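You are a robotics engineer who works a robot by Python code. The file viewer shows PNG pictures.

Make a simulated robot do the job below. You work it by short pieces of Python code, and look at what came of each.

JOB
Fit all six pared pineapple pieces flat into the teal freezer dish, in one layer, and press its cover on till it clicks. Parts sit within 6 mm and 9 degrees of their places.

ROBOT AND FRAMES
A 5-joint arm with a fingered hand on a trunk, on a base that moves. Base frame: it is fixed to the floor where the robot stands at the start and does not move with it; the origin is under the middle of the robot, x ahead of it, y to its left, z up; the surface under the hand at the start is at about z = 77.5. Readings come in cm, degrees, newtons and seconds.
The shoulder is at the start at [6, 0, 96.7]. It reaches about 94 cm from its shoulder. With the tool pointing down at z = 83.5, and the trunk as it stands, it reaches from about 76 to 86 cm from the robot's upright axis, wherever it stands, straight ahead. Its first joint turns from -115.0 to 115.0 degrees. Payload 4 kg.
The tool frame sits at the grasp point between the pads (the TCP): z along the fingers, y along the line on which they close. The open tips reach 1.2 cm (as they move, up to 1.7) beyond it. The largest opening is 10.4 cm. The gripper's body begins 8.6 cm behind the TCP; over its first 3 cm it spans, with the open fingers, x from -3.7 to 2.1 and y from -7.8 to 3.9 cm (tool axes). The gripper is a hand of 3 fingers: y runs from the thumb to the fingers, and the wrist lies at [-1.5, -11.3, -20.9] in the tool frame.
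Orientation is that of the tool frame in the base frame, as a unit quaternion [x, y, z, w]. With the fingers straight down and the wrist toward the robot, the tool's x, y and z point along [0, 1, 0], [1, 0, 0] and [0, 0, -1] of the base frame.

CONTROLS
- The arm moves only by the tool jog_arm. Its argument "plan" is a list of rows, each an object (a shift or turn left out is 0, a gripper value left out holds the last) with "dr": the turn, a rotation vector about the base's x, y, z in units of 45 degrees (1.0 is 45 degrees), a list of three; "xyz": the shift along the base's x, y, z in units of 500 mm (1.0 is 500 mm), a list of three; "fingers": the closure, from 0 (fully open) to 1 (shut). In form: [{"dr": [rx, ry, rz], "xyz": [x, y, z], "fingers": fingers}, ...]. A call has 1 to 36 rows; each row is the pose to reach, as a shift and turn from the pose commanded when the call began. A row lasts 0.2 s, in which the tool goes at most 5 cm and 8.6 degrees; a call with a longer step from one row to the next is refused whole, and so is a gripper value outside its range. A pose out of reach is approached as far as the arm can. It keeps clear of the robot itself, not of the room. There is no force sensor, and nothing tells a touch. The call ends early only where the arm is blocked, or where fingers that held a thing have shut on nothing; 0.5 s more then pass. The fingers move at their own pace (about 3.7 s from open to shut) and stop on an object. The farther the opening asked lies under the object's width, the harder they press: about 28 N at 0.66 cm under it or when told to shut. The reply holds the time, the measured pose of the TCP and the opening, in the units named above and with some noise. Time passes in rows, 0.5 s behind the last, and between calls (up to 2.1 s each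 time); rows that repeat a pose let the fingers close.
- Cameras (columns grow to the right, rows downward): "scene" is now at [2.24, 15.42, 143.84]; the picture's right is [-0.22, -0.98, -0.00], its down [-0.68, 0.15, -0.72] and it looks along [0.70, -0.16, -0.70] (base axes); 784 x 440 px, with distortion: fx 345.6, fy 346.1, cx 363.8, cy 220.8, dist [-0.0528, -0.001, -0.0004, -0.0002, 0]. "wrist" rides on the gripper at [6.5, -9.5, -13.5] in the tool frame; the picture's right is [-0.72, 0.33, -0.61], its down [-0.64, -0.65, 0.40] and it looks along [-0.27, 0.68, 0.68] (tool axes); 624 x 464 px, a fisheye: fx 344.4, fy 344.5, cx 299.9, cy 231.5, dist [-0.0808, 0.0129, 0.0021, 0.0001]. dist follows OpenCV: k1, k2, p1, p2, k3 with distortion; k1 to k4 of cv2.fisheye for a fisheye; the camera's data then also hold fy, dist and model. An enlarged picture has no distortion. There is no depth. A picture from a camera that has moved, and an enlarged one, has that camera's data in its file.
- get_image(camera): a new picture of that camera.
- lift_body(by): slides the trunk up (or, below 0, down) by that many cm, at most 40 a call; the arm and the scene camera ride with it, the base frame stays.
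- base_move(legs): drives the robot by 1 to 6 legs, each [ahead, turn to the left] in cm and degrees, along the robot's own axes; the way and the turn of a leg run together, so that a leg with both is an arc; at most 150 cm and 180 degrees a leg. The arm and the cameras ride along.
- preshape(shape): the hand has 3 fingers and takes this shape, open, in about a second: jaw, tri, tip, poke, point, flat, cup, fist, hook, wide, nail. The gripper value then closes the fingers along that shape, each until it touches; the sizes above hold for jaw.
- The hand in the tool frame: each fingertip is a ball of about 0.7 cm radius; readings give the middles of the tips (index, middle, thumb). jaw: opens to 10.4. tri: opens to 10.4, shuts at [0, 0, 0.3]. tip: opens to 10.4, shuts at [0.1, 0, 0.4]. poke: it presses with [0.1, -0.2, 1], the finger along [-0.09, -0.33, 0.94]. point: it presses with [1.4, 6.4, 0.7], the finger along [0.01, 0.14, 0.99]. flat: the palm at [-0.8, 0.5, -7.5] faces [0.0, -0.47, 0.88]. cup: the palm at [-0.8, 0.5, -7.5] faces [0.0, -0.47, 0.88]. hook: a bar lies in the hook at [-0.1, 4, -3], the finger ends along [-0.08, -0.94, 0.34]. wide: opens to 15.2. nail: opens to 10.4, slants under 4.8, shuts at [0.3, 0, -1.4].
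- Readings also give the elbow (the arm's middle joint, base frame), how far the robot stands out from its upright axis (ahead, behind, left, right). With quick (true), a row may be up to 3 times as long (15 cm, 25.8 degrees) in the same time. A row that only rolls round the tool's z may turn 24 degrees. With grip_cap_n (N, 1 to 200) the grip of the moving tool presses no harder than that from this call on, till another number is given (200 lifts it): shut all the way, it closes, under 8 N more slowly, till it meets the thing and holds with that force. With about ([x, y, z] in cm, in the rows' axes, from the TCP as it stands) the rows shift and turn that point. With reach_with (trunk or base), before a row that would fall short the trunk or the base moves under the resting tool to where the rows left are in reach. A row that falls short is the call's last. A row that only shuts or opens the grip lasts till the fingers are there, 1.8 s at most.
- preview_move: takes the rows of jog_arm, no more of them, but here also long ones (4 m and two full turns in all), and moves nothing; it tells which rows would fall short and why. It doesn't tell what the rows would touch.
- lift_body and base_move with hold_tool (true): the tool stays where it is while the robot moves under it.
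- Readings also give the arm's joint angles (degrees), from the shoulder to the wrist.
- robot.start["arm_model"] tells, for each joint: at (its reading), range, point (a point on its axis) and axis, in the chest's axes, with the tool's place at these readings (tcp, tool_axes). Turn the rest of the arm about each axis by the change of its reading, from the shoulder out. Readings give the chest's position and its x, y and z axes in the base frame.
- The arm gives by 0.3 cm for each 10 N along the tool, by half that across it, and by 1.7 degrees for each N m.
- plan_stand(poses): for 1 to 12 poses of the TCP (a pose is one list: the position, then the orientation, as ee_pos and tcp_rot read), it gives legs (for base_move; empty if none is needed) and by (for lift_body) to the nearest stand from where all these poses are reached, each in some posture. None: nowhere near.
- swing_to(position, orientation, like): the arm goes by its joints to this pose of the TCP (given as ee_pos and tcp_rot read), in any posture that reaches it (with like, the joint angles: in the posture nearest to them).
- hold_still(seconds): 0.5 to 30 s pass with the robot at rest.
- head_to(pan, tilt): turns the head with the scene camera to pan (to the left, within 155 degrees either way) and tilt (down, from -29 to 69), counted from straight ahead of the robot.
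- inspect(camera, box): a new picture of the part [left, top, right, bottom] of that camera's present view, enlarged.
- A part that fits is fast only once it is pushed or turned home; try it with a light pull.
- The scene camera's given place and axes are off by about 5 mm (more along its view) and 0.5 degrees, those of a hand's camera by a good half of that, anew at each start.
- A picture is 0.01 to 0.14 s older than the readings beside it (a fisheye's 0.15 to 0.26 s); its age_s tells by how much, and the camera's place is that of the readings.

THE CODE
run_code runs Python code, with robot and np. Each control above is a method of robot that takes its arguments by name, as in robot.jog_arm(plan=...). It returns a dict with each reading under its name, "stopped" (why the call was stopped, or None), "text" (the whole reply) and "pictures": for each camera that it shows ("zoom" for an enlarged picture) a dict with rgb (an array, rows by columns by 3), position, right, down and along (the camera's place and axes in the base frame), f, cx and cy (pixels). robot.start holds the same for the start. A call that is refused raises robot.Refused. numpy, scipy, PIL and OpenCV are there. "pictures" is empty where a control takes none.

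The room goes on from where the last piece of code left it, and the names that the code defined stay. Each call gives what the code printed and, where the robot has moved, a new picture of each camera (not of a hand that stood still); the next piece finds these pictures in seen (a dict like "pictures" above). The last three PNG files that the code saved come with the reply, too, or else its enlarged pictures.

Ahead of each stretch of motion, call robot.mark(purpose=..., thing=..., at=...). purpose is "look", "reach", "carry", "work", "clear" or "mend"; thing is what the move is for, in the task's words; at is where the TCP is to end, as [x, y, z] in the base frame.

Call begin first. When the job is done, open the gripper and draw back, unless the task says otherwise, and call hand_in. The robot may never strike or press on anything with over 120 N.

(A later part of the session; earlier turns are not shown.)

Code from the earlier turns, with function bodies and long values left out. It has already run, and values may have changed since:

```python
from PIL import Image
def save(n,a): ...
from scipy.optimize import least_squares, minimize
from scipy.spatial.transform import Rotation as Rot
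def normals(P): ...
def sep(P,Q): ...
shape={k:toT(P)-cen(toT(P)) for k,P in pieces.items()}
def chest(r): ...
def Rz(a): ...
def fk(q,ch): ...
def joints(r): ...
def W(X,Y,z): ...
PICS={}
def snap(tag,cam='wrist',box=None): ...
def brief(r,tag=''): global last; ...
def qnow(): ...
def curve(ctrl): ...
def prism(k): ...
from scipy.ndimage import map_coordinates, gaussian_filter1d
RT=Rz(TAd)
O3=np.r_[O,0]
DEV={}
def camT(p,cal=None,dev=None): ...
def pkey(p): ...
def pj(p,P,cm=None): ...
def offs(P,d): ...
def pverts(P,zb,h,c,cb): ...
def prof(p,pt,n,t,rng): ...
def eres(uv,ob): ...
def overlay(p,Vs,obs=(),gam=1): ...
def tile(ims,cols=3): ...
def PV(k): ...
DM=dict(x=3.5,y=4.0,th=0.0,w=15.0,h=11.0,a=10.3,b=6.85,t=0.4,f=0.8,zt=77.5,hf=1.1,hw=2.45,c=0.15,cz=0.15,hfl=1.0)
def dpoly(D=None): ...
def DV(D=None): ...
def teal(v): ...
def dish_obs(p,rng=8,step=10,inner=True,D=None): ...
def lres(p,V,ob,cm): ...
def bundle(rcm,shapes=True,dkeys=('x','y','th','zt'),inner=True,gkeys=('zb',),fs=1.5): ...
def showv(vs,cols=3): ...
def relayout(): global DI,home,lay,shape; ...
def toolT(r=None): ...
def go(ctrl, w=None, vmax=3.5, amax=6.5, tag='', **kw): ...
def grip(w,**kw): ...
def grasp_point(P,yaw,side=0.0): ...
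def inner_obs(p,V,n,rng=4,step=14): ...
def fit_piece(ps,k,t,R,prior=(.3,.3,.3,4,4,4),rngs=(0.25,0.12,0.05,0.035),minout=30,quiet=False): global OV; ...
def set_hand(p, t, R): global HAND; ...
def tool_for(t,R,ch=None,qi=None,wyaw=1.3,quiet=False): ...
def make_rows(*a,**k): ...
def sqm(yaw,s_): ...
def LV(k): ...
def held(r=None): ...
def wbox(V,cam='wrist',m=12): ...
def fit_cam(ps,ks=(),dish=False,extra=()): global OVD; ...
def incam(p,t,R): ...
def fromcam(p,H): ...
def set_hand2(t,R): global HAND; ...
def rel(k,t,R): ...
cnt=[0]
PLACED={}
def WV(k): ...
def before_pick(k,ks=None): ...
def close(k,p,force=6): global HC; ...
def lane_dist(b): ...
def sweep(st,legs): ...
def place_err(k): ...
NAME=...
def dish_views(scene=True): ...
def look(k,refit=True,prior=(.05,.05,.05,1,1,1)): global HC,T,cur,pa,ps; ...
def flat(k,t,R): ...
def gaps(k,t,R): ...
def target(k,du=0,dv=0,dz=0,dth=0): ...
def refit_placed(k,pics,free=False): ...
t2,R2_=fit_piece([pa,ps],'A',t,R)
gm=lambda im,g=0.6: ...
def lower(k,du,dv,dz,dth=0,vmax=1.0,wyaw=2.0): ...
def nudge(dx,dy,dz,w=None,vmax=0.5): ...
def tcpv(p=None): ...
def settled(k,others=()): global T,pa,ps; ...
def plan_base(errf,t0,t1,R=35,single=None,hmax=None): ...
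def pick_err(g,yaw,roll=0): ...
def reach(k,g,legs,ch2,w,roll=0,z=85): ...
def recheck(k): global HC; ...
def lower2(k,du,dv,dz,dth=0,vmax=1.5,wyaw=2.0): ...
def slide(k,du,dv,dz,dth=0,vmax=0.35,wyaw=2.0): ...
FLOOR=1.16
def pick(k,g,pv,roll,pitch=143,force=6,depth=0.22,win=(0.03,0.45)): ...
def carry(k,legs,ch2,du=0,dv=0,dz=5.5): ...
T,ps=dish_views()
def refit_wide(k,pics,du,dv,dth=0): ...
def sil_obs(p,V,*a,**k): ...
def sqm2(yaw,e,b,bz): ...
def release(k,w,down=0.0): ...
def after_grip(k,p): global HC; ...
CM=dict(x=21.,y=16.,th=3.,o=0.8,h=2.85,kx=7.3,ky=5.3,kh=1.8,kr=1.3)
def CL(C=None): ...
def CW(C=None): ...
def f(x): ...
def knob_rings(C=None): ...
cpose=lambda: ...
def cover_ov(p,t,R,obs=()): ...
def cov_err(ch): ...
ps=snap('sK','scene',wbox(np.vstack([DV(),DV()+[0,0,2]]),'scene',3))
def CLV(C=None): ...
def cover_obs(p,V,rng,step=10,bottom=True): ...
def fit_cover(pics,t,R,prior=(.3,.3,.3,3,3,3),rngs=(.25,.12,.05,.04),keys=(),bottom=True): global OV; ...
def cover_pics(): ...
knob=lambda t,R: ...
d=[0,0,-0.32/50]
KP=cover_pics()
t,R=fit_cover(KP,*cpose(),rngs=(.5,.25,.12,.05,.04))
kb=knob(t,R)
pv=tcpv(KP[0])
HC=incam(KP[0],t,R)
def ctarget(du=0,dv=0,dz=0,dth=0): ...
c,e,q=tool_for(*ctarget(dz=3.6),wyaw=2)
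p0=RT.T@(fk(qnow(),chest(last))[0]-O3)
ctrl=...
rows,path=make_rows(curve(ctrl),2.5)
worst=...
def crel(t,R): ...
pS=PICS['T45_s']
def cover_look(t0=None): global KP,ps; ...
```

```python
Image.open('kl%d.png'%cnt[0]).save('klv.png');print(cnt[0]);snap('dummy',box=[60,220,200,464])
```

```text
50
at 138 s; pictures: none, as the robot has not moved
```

View /workdir/runs/start0/klv.png

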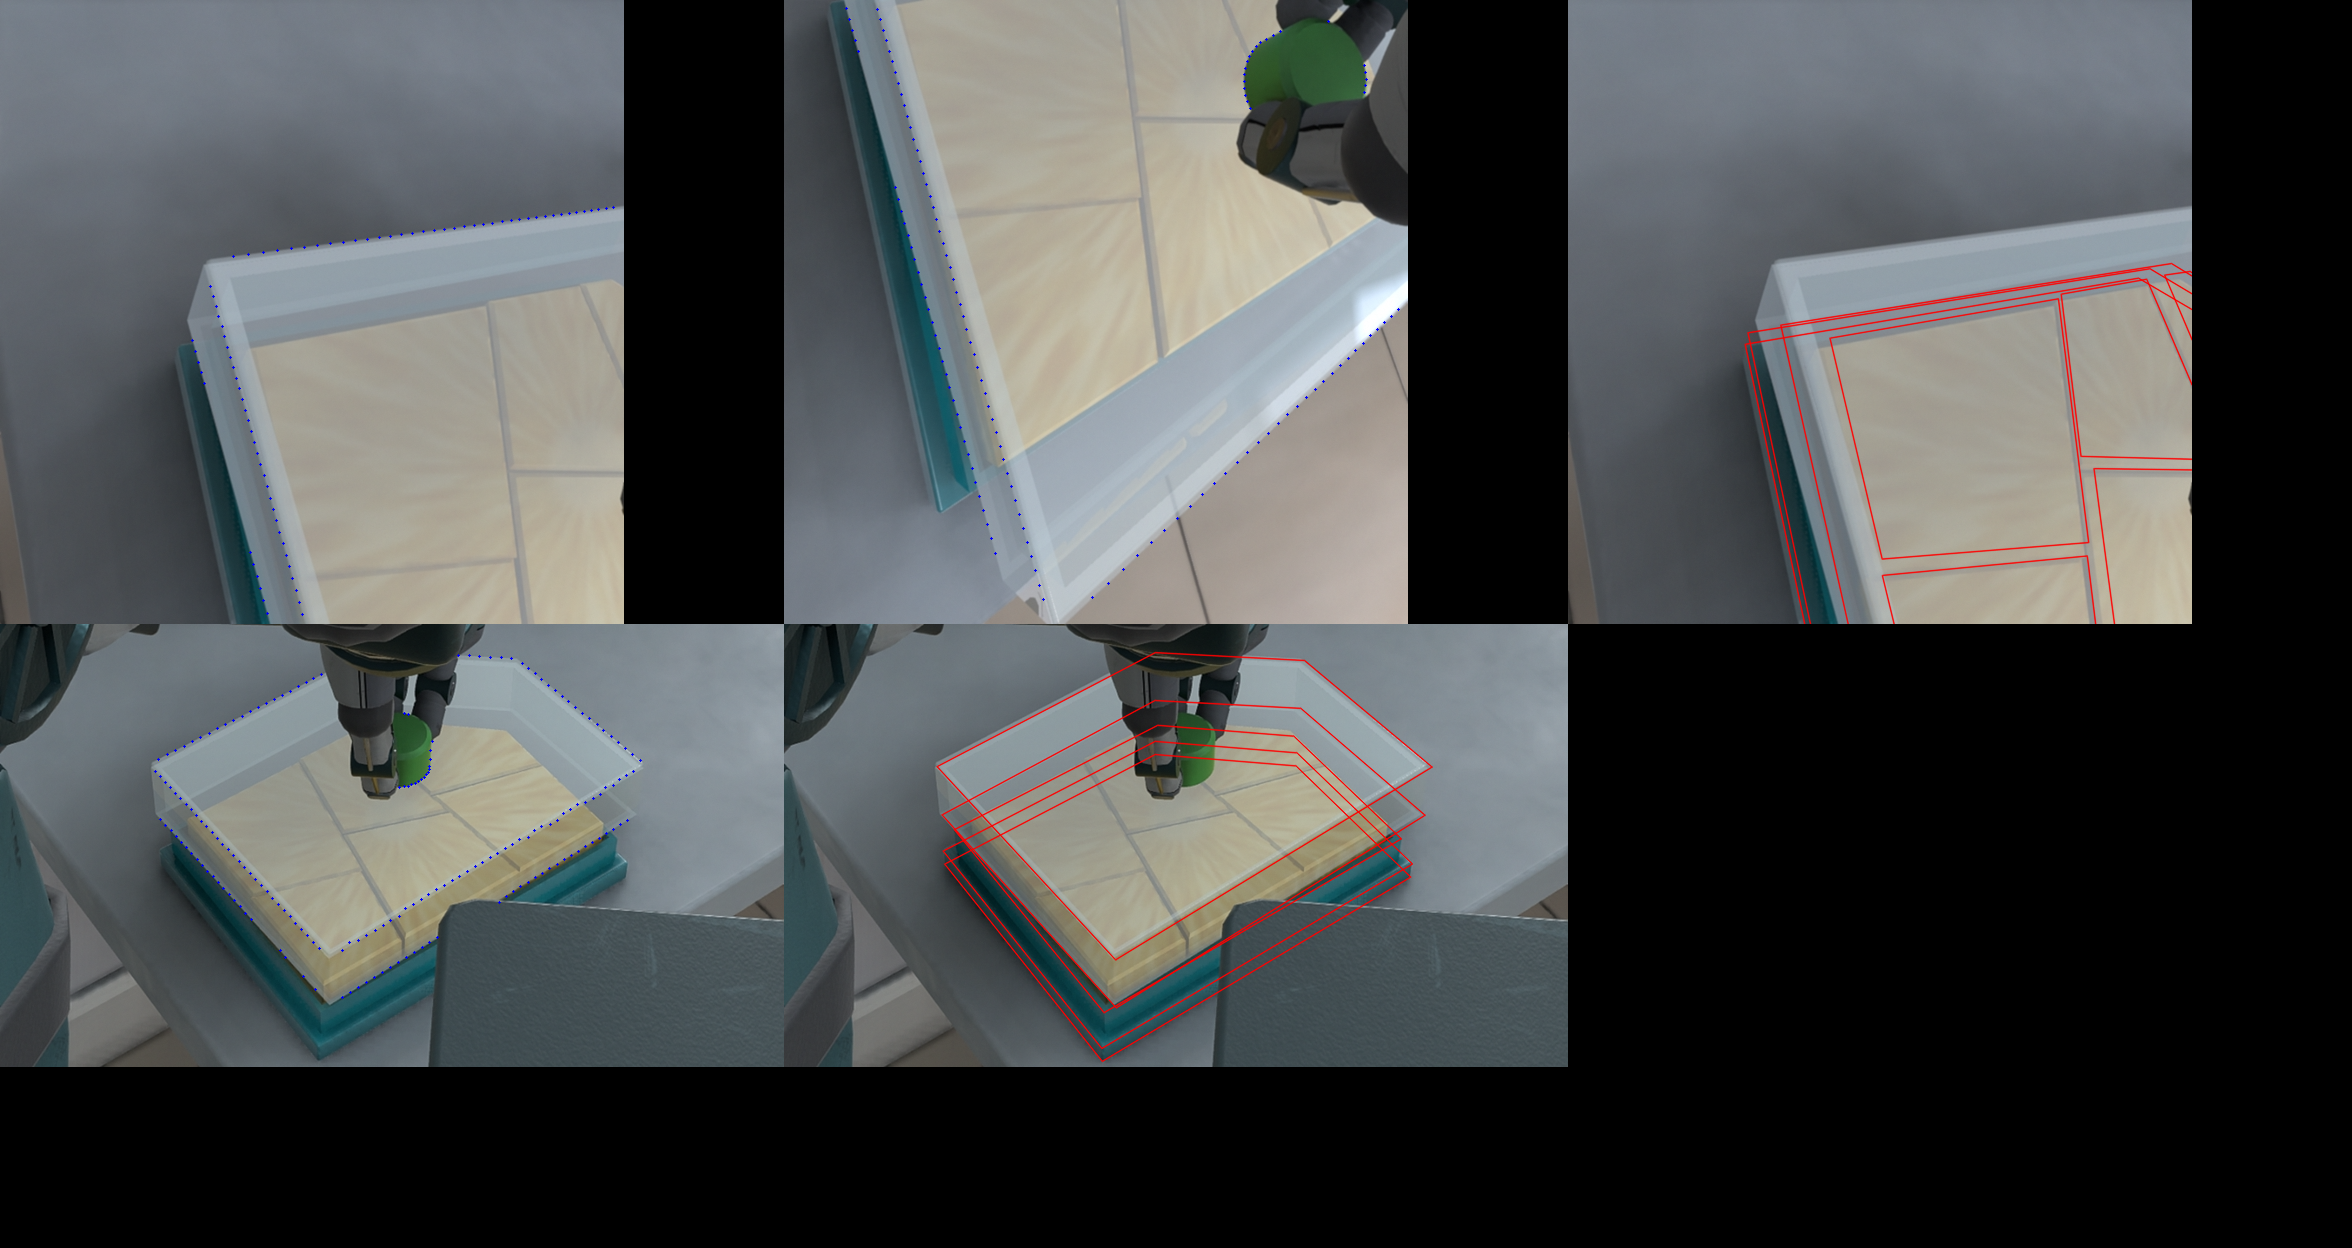

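```python
PLACED['F']=target('F',-0.03,-0.11,0,0.1)
def pale_obs(p,V,n,rng,step=12):
    o,Rc=camT(p);obs=[];N=normals(V[:n,:2]);D=dpoly();ND=normals(D)
    for e in range(n):
        i,j=2*n+e,2*n+(e+1)%n;n3=np.r_[N[e],0];el=((V[i]-o)@n3)/(o[2]-V[i][2]);mid=(V[i]+V[j])[:2]/2
        outer=max((mid-D[m])@ND[m] for m in range(5))>-0.6
        if outer and el<-0.05: continue
        if outer and el>1: i+=n;j+=n
        for a in np.linspace(0.1,0.9,max(2,int(np.linalg.norm(V[j]-V[i])/0.35))):
            X=V[i]*(1-a)+V[j]*a
            if (X-o)@Rc[:,2]<2: continue
            q=pj(p,[X,X+0.01*(V[j]-V[i]),X+0.1*n3]);t=q[1]-q[0];t/=np.linalg.norm(t);nn=np.array([t[1],-t[0]]);nn*=np.sign(nn@(q[2]-q[0]))
            ss,v=prof(p,q[0],nn,t,rng+4)
            if ss is None or v.max(1).min()<95: continue
            y=v[:,0]-v[:,2];g=-gaussian_filter1d(y,2.5,order=1) if outer else gaussian_filter1d(y,6,order=2)*8
            k=8+np.argmax(g[8:-8])
            if g[k]<(1.2 if outer else 0.6) or g[k]<g[k-1] or g[k]<g[k+1]: continue
            obs.append((i,j,*(q[0]+ss[k]*nn),1.0 if outer else 4.0))
    return np.array(obs).reshape(-1,5)
def fit_cam2(pics):
    global OVD
    x=np.zeros(6)
    for rg in (0.5,0.25,0.12):
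        obs=[]
        for p in pics:
            DEV[pkey(p)]=x;scf=lambda V:p['f']/((V.mean(0)-camT(p)[0])@camT(p)[1][:,2])
            for k in PLACED:
                V=WV(k);ob=pale_obs(p,V,len(shape[k]),max(3,rg*scf(V)))
                if len(ob): obs.append((p,V,ob[:,:4],np.maximum(ob[:,4],rg*scf(V)/6)))
            V=DV();ob=dish_obs(p,max(3,min(rg,.2)*scf(V)),inner=False)
            if len(ob): obs.append((p,V,ob,max(.7,rg*scf(V)/6)))
        def res(x):
            r=np.concatenate([lres(p,V,ob,camT(p,None,x))/s_ for p,V,ob,s_ in obs]);return np.r_[np.sign(r)*np.sqrt(np.log1p(r*r)),x/[.15,.15,.15,.15,.15,.2]]
        x=least_squares(res,x).x
    for p in pics: DEV[pkey(p)]=x
    r=np.concatenate([lres(p,V,ob,camT(p)) for p,V,ob,s_ in obs]);print('cam dev',x,'n',len(r),'med',np.median(abs(r)).round(2))
    OVD=[overlay(p,[(DV()[:5],5)]+[(WV(k)[2*len(shape[k]):3*len(shape[k])],len(shape[k])) for k in PLACED],[ob for pp,_,ob,_ in obs if pp is p]) for p in pics]
def cover_look(new=True):
    global KP,ps
    if new: KP=cover_pics();ps=snap('K%d_s'%cnt[0],'scene',wbox(np.vstack([DV(),DV()+[0,0,5]]),'scene',3))
    fit_cam2(KP);od=OVD;fit_cam2([ps]);os_=OVD
    t,R=fromcam(KP[0],HC)
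    tw,Rw=fit_cover(KP,t,R,prior=(.2,.2,.2,2,2,3),rngs=(.5,.25,.12,.05,.04));print('wrist',end=' ');crel(tw,Rw)
    ts,Rs=fit_cover([ps],tw,Rw,prior=(.1,.1,.002,1,1,2));print('scene',end=' ');crel(ts,Rs)
    save('kl%d_%d.png'%(cnt[0],new),tile([od[0],od[1],os_[0],overlay(ps,[(CL()[:10]@Rw.T+tw,5)])],2))
    return (tw,Rw),(ts,Rs)
cw,cs=cover_look(False)
```

```text
cam dev [ 0.37 -0.35 -0.25 -0.09  0.14  0.23] n 429 med 0.68
cam dev [-0.03  0.07  0.09  0.03  0.06  0.18] n 251 med 0.91
cover fit n 302 med 0.23 inl 0.82 d [-0.072, -0.108, -0.048, -0.14, 0.649, 2.535]
wrist cover off [-0.044, -0.304, 3.597] rot [-0.42  0.88  2.19] corners [[0.21, -0.62, 3.77], [0.19, 0.02, 3.51], [-0.12, 0.01, 3.46], [-0.29, -0.18, 3.5], [-0.28, -0.63, 3.68]]
cover fit n 171 med 0.13 inl 0.81 d [-0.246, -0.32, -0.0, -0.974, -0.68, -0.376]
scene cover off [-0.244, -0.69, 3.598] rot [-1.41  0.21  1.8 ] corners [[-0.04, -0.95, 3.79], [-0.05, -0.42, 3.72], [-0.31, -0.43, 3.52], [-0.45, -0.59, 3.43], [-0.44, -0.96, 3.48]]
at 138 s; pictures: kl50_0.png
```

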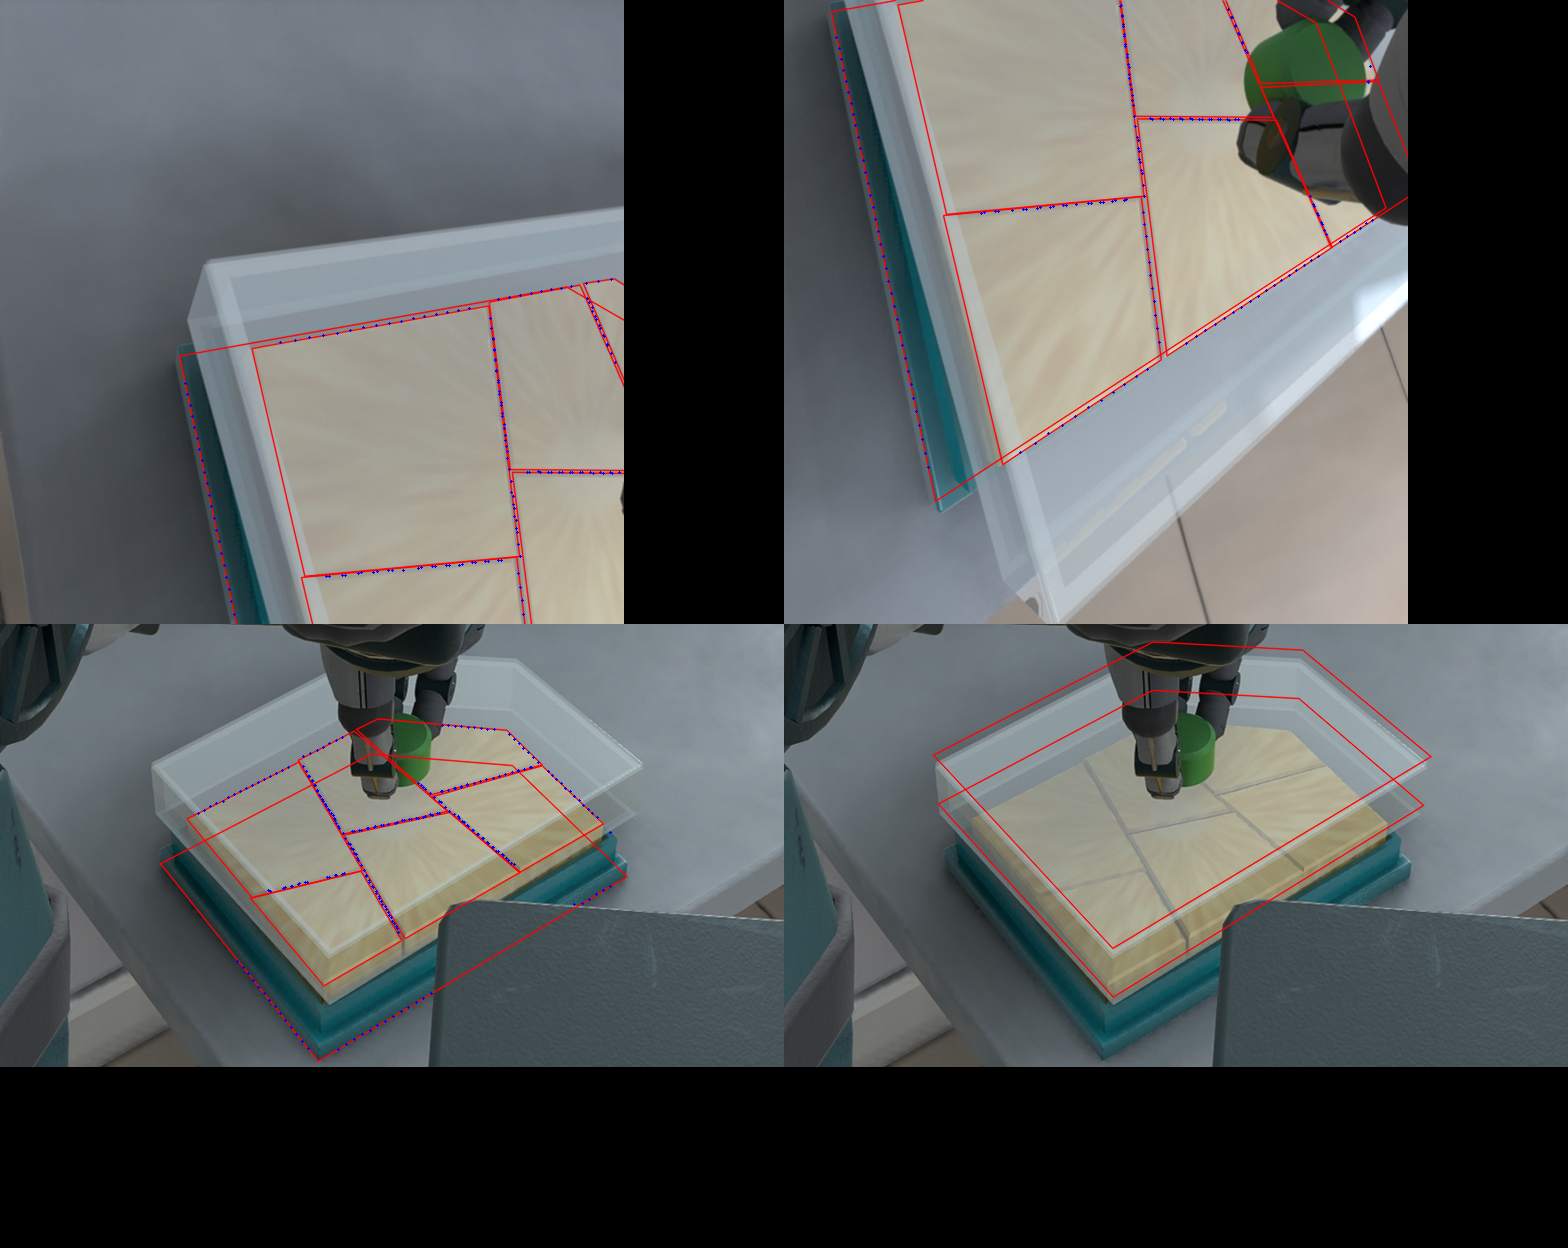

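```python
_dish_obs=dish_obs
def dish_obs(p,*a,**k): return np.zeros((0,4)) if p['cam']=='wrist' else _dish_obs(p,*a,**k)
cw,cs=cover_look(False)
def fuse(cw,cs):
    # each camera is good across its line of sight: cross the two lines
    c=np.array([CM['kx'],CM['ky'],2.5]);A=np.zeros((3,3));b=np.zeros(3)
    for (t,R),p in ((cw,KP[0]),(cs,ps)):
        X=t+R@c;d=X-camT(p)[0];d/=np.linalg.norm(d);M=np.eye(3)-(0.9 if p['cam']=='wrist' else 1)*np.outer(d,d);A+=M;b+=M@X
    R=Rot.from_matrix([cw[1],cs[1]]).mean().as_matrix();t=np.linalg.solve(A,b)-R@c;print('fused',end=' ');crel(t,R);return t,R
t,R=fuse(cw,cs);set_hand2(t,R);tool_for(*ctarget(dz=1.6),wyaw=5)
```

```text
cam dev [ 0.28 -0.35 -0.23 -0.04  0.4   0.03] n 389 med 1.13
cam dev [-0.03  0.07  0.09  0.03  0.06  0.18] n 251 med 0.91
cover fit n 302 med 0.23 inl 0.82 d [-0.072, -0.108, -0.048, -0.154, 0.655, 2.533]
wrist cover off [0.003, -0.297, 3.59] rot [-0.57  0.58  2.25] corners [[0.26, -0.62, 3.74], [0.25, 0.04, 3.57], [-0.08, 0.03, 3.49], [-0.25, -0.17, 3.49], [-0.24, -0.63, 3.62]]
cover fit n 172 med 0.14 inl 0.8 d [-0.269, -0.331, -0.0, -0.826, -0.38, -0.439]
scene cover off [-0.242, -0.685, 3.591] rot [-1.4   0.22  1.81] corners [[-0.04, -0.94, 3.78], [-0.05, -0.42, 3.71], [-0.31, -0.42, 3.51], [-0.44, -0.59, 3.42], [-0.44, -0.95, 3.47]]
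fused cover off [0.022, -0.37, 3.352] rot [-0.98  0.4   2.03] corners [[0.25, -0.66, 3.52], [0.24, -0.07, 3.4], [-0.05, -0.08, 3.26], [-0.21, -0.26, 3.22], [-0.2, -0.67, 3.3]]
q [101.42   9.79 129.19   3.68   2.6 ] rot err [0.79 0.63 0.02] pos err 0.0
at 138 s; pictures: kl50_0.png
```

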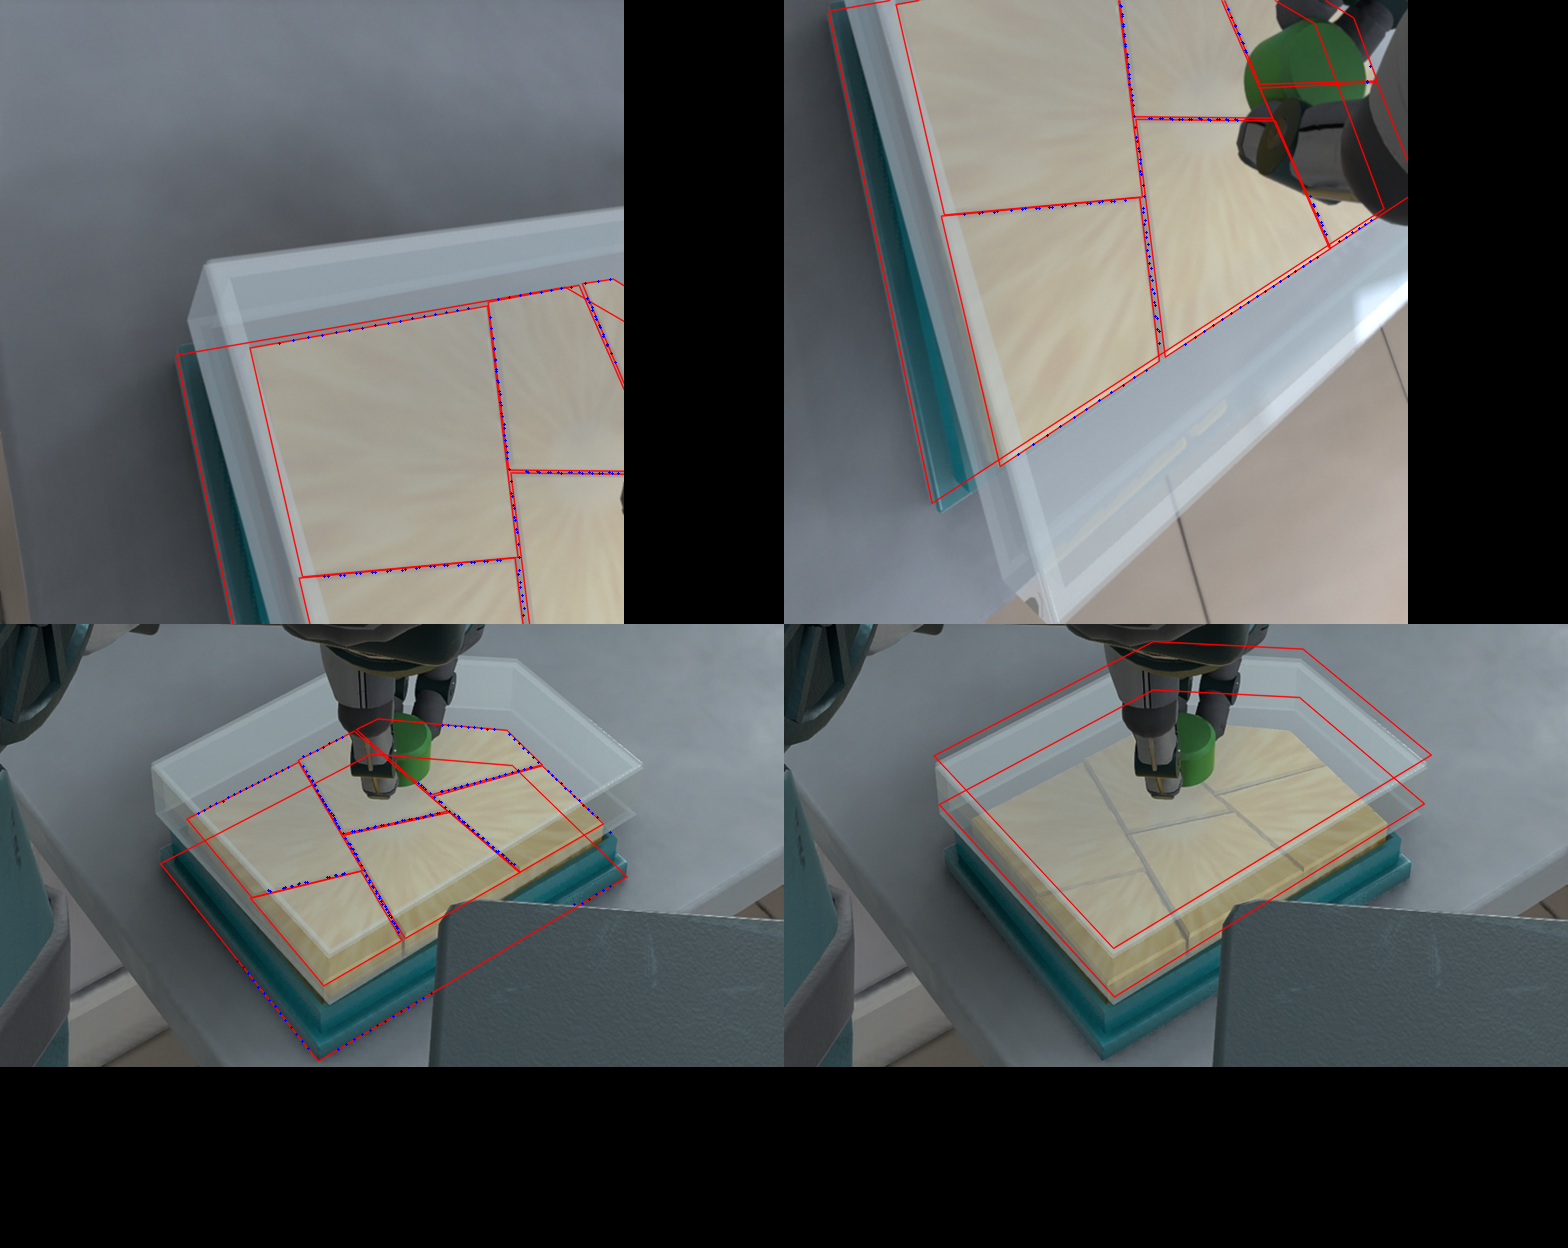

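```python
HC=incam(KP[0],*cw)
def clower(du,dv,dz,dth=0,vmax=0.5):
    c,e,q=tool_for(*ctarget(du,dv,dz,dth),qi=joints(last),wyaw=5);z0=fk(qnow(),chest(last))[0][2];print('dq',q-qnow())
    return go([[c[0],c[1],z0*0.9+c[2]*0.1,c[3],c[4]],[c[0],c[1],z0*0.5+c[2]*0.5,c[3],c[4]],c],vmax=vmax)
clower(0,0.03,1.6,dth=-0.1)
cw,cs=cover_look();t,R=fuse(cw,cs);set_hand2(t,R)
```

```text
q [101.41   9.82 129.16   3.69   2.73] rot err [0.85 0.69 0.02] pos err 0.0
dq [-0.03  2.13  1.36 -4.39  2.68]
 stopped None t 139.2 tcpT [11.32 10.29] 84.48 yaw 36.8 up [0.026, 0.002, -1.0] w 1.62 q [101.4   9.7 129.    4.2   2.4] base [-19.88 -24.14 140.02] 96.76 tips [[0.65, 0.87, 0.41], [-1.11, 1.06, 0.3], [0.14, -2.47, 0.32]]
cam dev [ 0.07 -0.16 -0.07 -0.18  0.15  0.05] n 299 med 1.13
cam dev [-0.03  0.07  0.09  0.03  0.06  0.19] n 229 med 0.93
cover fit n 311 med 0.14 inl 0.86 d [-0.031, 0.042, -0.04, 0.759, -0.868, -2.255]
wrist cover off [-0.138, 0.059, 1.634] rot [ 1.6   0.25 -1.76] corners [[-0.33, 0.32, 1.5], [-0.34, -0.19, 1.42], [-0.08, -0.2, 1.65], [0.06, -0.05, 1.8], [0.06, 0.31, 1.85]]
cover fit n 163 med 0.44 inl 0.65 d [-0.102, -0.148, -0.001, -0.965, -0.014, 0.23]
scene cover off [-0.24, -0.155, 1.632] rot [ 0.64  0.22 -1.53] corners [[-0.41, 0.07, 1.59], [-0.41, -0.38, 1.53], [-0.19, -0.38, 1.62], [-0.07, -0.25, 1.69], [-0.07, 0.07, 1.74]]
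fused cover off [-0.118, 0.01, 1.51] rot [ 1.12  0.23 -1.65] corners [[-0.3, 0.25, 1.42], [-0.3, -0.23, 1.35], [-0.07, -0.23, 1.51], [0.06, -0.09, 1.62], [0.07, 0.25, 1.67]]
at 139 s; pictures: scene, wrist, kl51_1.png
```

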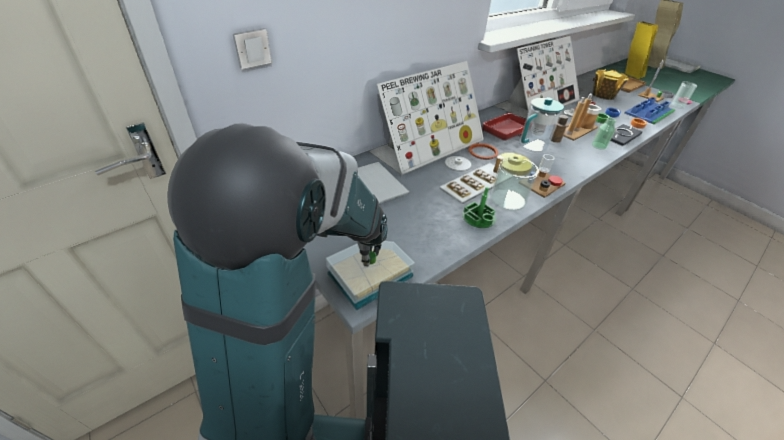

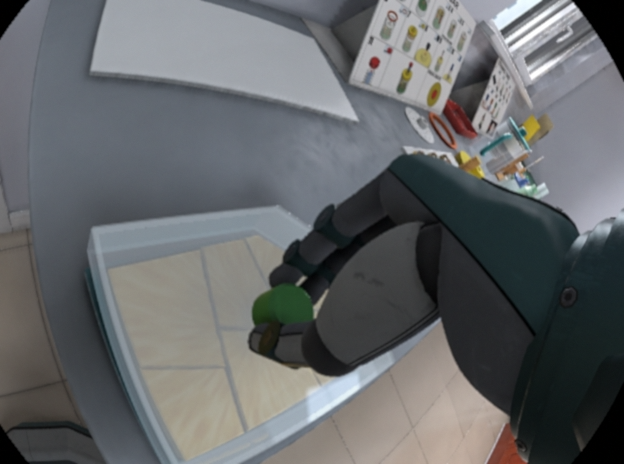

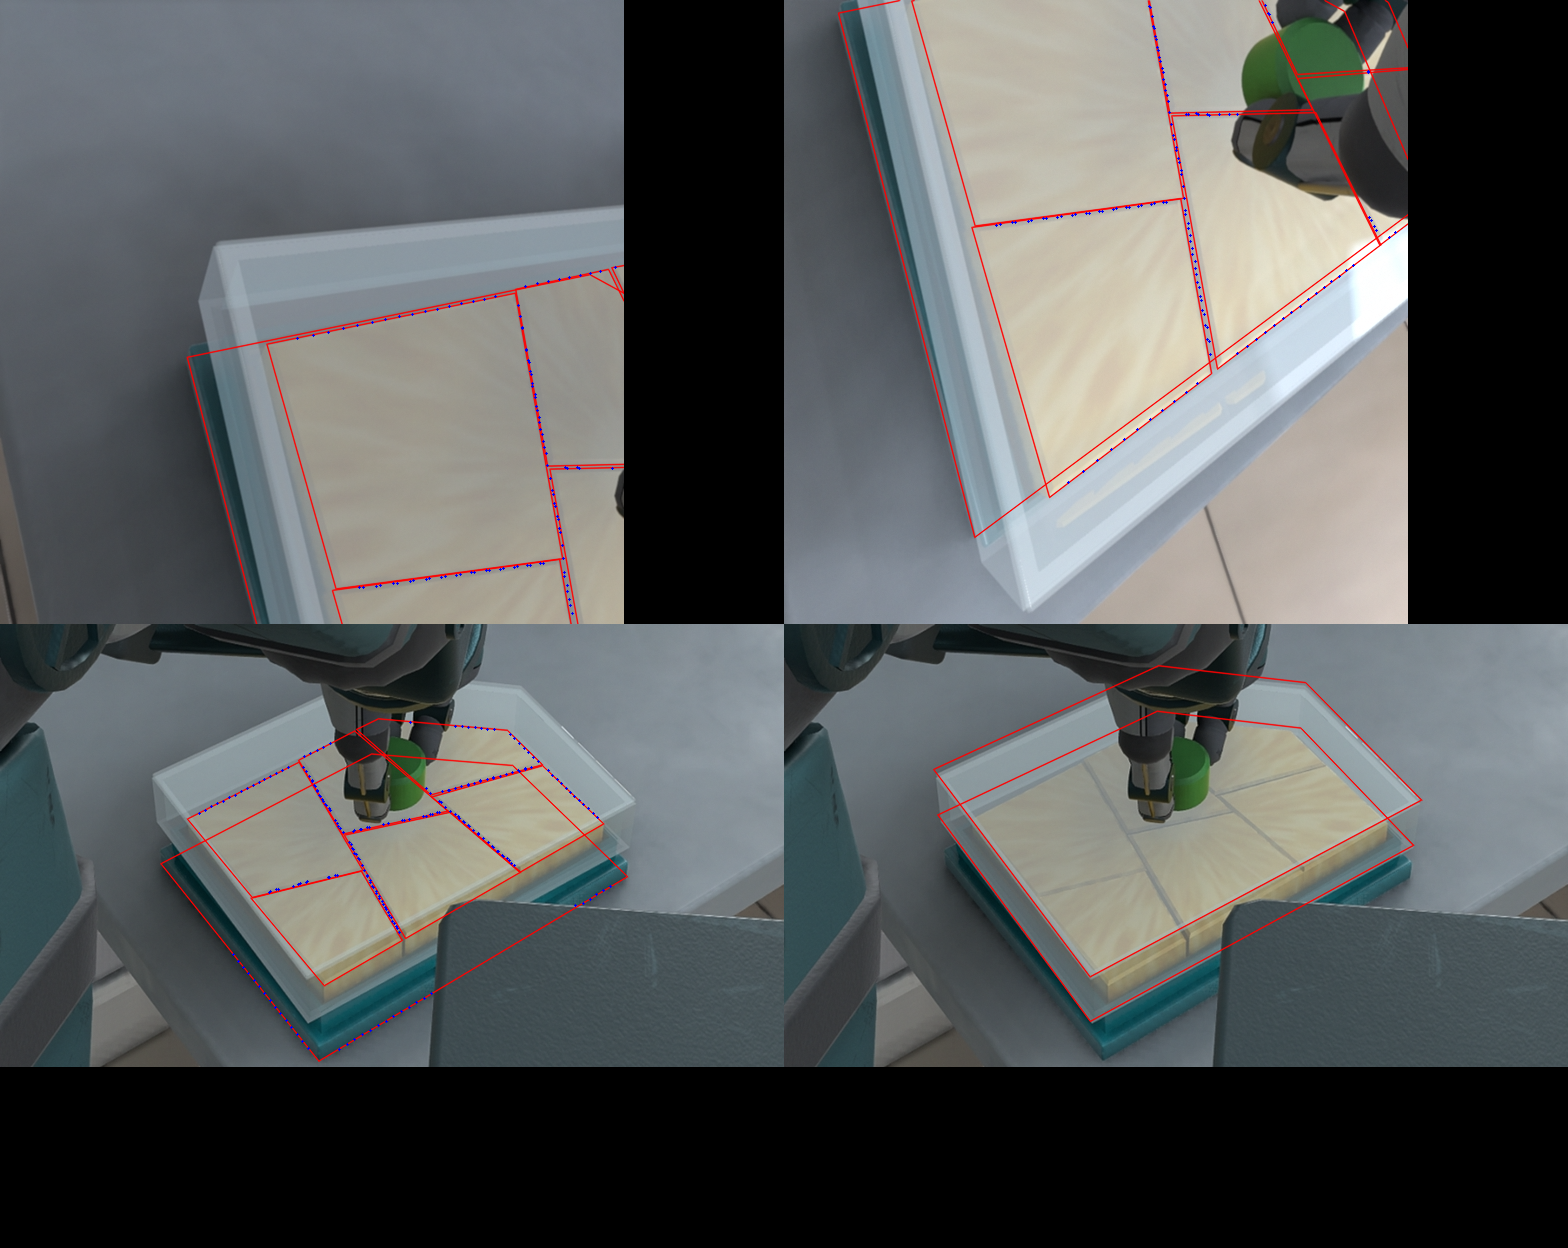

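```python
HC=incam(KP[0],*cw)
def clower(du,dv,dz,dth=0,vmax=0.3):
    c,e,q=tool_for(*ctarget(du,dv,dz,dth),qi=joints(last),wyaw=5);z0=fk(qnow(),chest(last))[0][2];print('dq',q-qnow())
    return go([[c[0],c[1],z0,c[3],c[4]]]*3+[[c[0],c[1],z0*0.5+c[2]*0.5,c[3],c[4]],c],vmax=vmax,amax=1.2)
clower(0.02,0.02,0.85,dth=-0.3)
cw,cs=cover_look();t,R=fuse(cw,cs);set_hand2(t,R)
```

```text
q [101.4   11.   128.55   3.85   0.74] rot err [0.08 0.06 0.  ] pos err 0.0
dq [-0.12  1.21 -0.47 -0.22 -1.54]
 stopped None t 140.7 tcpT [11.47 10.49] 83.85 yaw 37.9 up [0.012, -0.002, -1.0] w 1.6 q [101.2  11.  128.8   3.4   1.2] base [-19.88 -24.16 140.02] 96.76 tips [[0.65, 0.87, 0.41], [-1.06, 1.09, 0.43], [0.06, -2.56, 0.32]]
cam dev [-0.    0.08  0.15 -0.27  0.09 -0.03] n 270 med 1.28
cam dev [-0.01  0.08  0.02  0.04  0.05  0.18] n 210 med 0.88
cover fit n 317 med 0.14 inl 0.86 d [0.012, -0.006, 0.007, -1.024, -0.243, 0.704]
wrist cover off [0.025, 0.06, 0.646] rot [-0.12 -0.27  0.08] corners [[0.03, 0.05, 0.62], [0.03, 0.07, 0.7], [0.02, 0.07, 0.68], [0.02, 0.06, 0.65], [0.02, 0.05, 0.59]]
cover fit n 163 med 0.34 inl 0.63 d [-0.025, -0.02, -0.0, 0.361, 0.201, 0.181]
scene cover off [-0.014, 0.065, 0.646] rot [ 0.24 -0.07  0.26] corners [[0.02, 0.03, 0.61], [0.01, 0.1, 0.63], [-0.02, 0.1, 0.66], [-0.04, 0.08, 0.68], [-0.04, 0.03, 0.66]]
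fused cover off [0.007, 0.066, 0.642] rot [ 0.06 -0.17  0.17] corners [[0.03, 0.04, 0.61], [0.03, 0.09, 0.66], [0.0, 0.09, 0.67], [-0.01, 0.08, 0.66], [-0.01, 0.04, 0.62]]
at 141 s; pictures: scene, wrist, kl52_1.png
```

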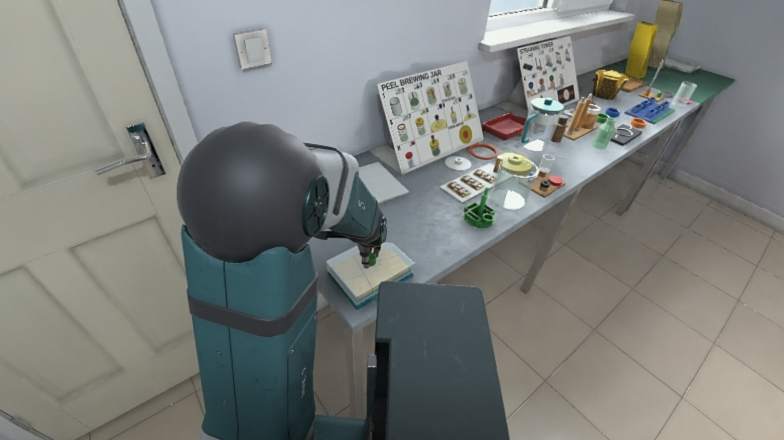

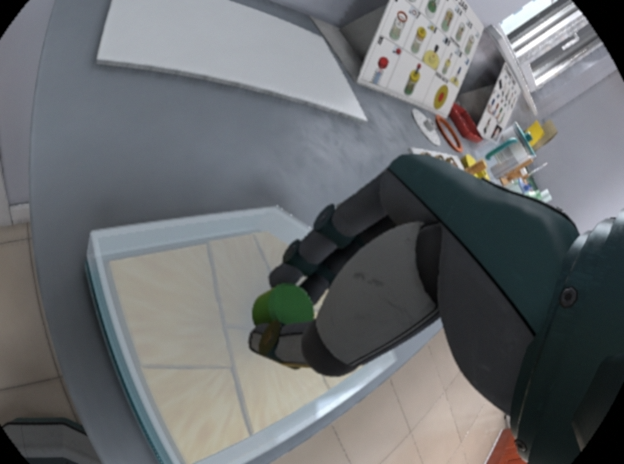

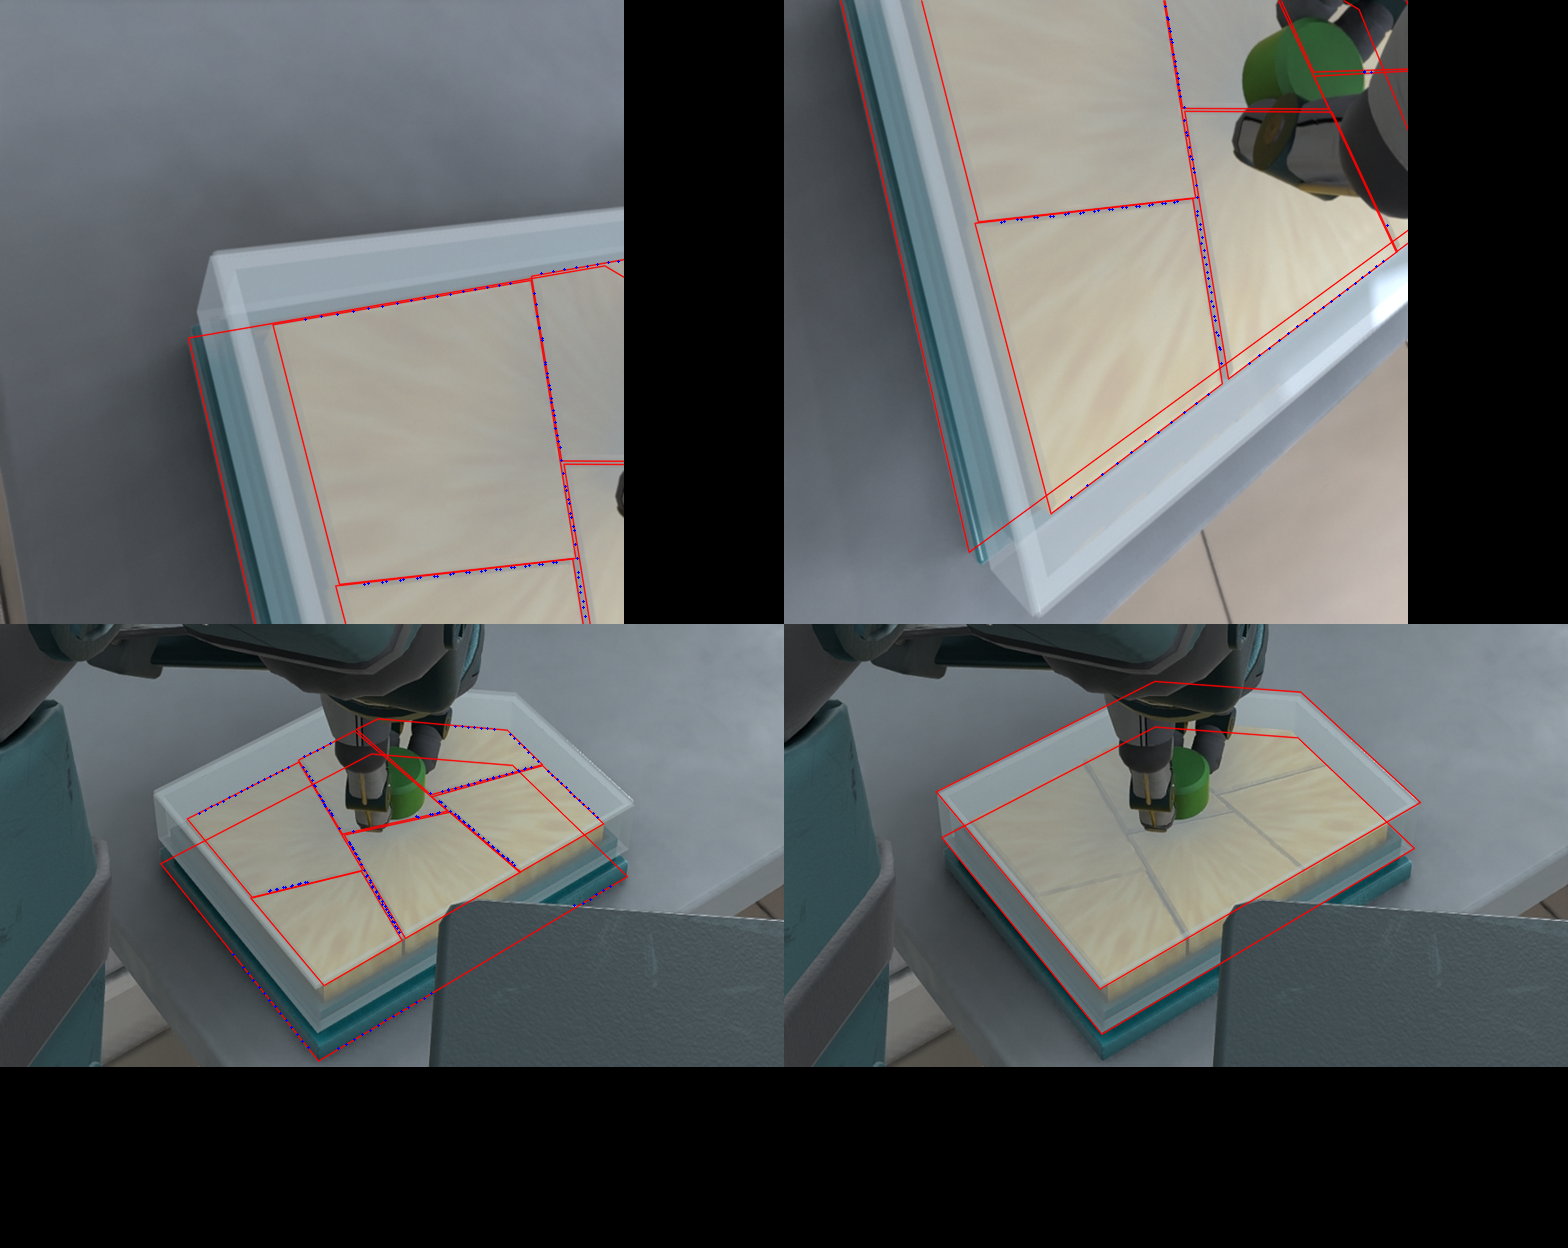

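```python
HC=incam(KP[0],*cw)
p0=toolT()[0];robot.mark(purpose='work',thing=NAME['cover'],at=W(p0[0],p0[1],p0[2]-1.0).tolist())
nudge(0,0,-1.5,vmax=0.28)
cw,cs=cover_look();t,R=fuse(cw,cs);print('knob foot in tool',toolT()[1].T@(knob(*cw)-tcpv(KP[0])))
def seam(tag):
    a=snap(tag+'a','scene',wbox(np.array([[*offs(dpoly(),.84)[0],z] for z in (77.5,82)]),'scene',5));b=snap(tag+'b','scene',wbox(np.array([[*offs(dpoly(),.84)[1],z] for z in (77.5,82)]),'scene',5))
    save(tag+'.png',tile([gm(a['rgb'],.8),gm(b['rgb'],.8)],2))
seam('seam1')
```

```text
stopped None t 142.3 tcpT [11.49 10.38] 82.91 yaw 37.8 up [0.014, -0.002, -1.0] w 1.7 q [101.2  12.2 128.9   2.    1.3] base [-19.95 -24.31 140.01] 96.82 tips [[0.59, 0.81, 0.41], [-1.13, 1.0, 0.33], [-0.05, -2.55, 0.27]]
cam dev [-0.09 -0.07  0.18 -0.19  0.08 -0.06] n 238 med 1.21
cam dev [-0.01  0.05  0.09  0.01  0.05  0.18] n 200 med 0.55
cover fit n 316 med 0.15 inl 0.86 d [-0.022, -0.053, 0.058, 0.31, 0.043, -0.013]
wrist cover off [0.014, -0.017, -0.099] rot [ 0.26 -0.21 -0.04] corners [[0.01, -0.01, -0.16], [0.01, -0.02, -0.1], [0.02, -0.02, -0.06], [0.02, -0.02, -0.06], [0.02, -0.01, -0.1]]
cover fit n 170 med 0.27 inl 0.88 d [-0.018, 0.002, -0.0, 0.338, 0.178, 0.075]
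scene cover off [-0.017, 0.007, -0.099] rot [ 0.6  -0.04  0.04] corners [[-0.01, 0.0, -0.17], [-0.01, 0.01, -0.16], [-0.02, 0.01, -0.07], [-0.02, 0.01, -0.03], [-0.02, 0.0, -0.04]]
fused cover off [-0.009, -0.008, -0.086] rot [ 0.43 -0.12  0.  ] corners [[-0.01, -0.01, -0.15], [-0.01, -0.01, -0.12], [-0.01, -0.01, -0.05], [-0.01, -0.01, -0.03], [-0.01, -0.01, -0.06]]
knob foot in tool [-0.37 -0.78  1.34]
at 142 s; pictures: scene, wrist, kl53_1.png, seam1.png
```

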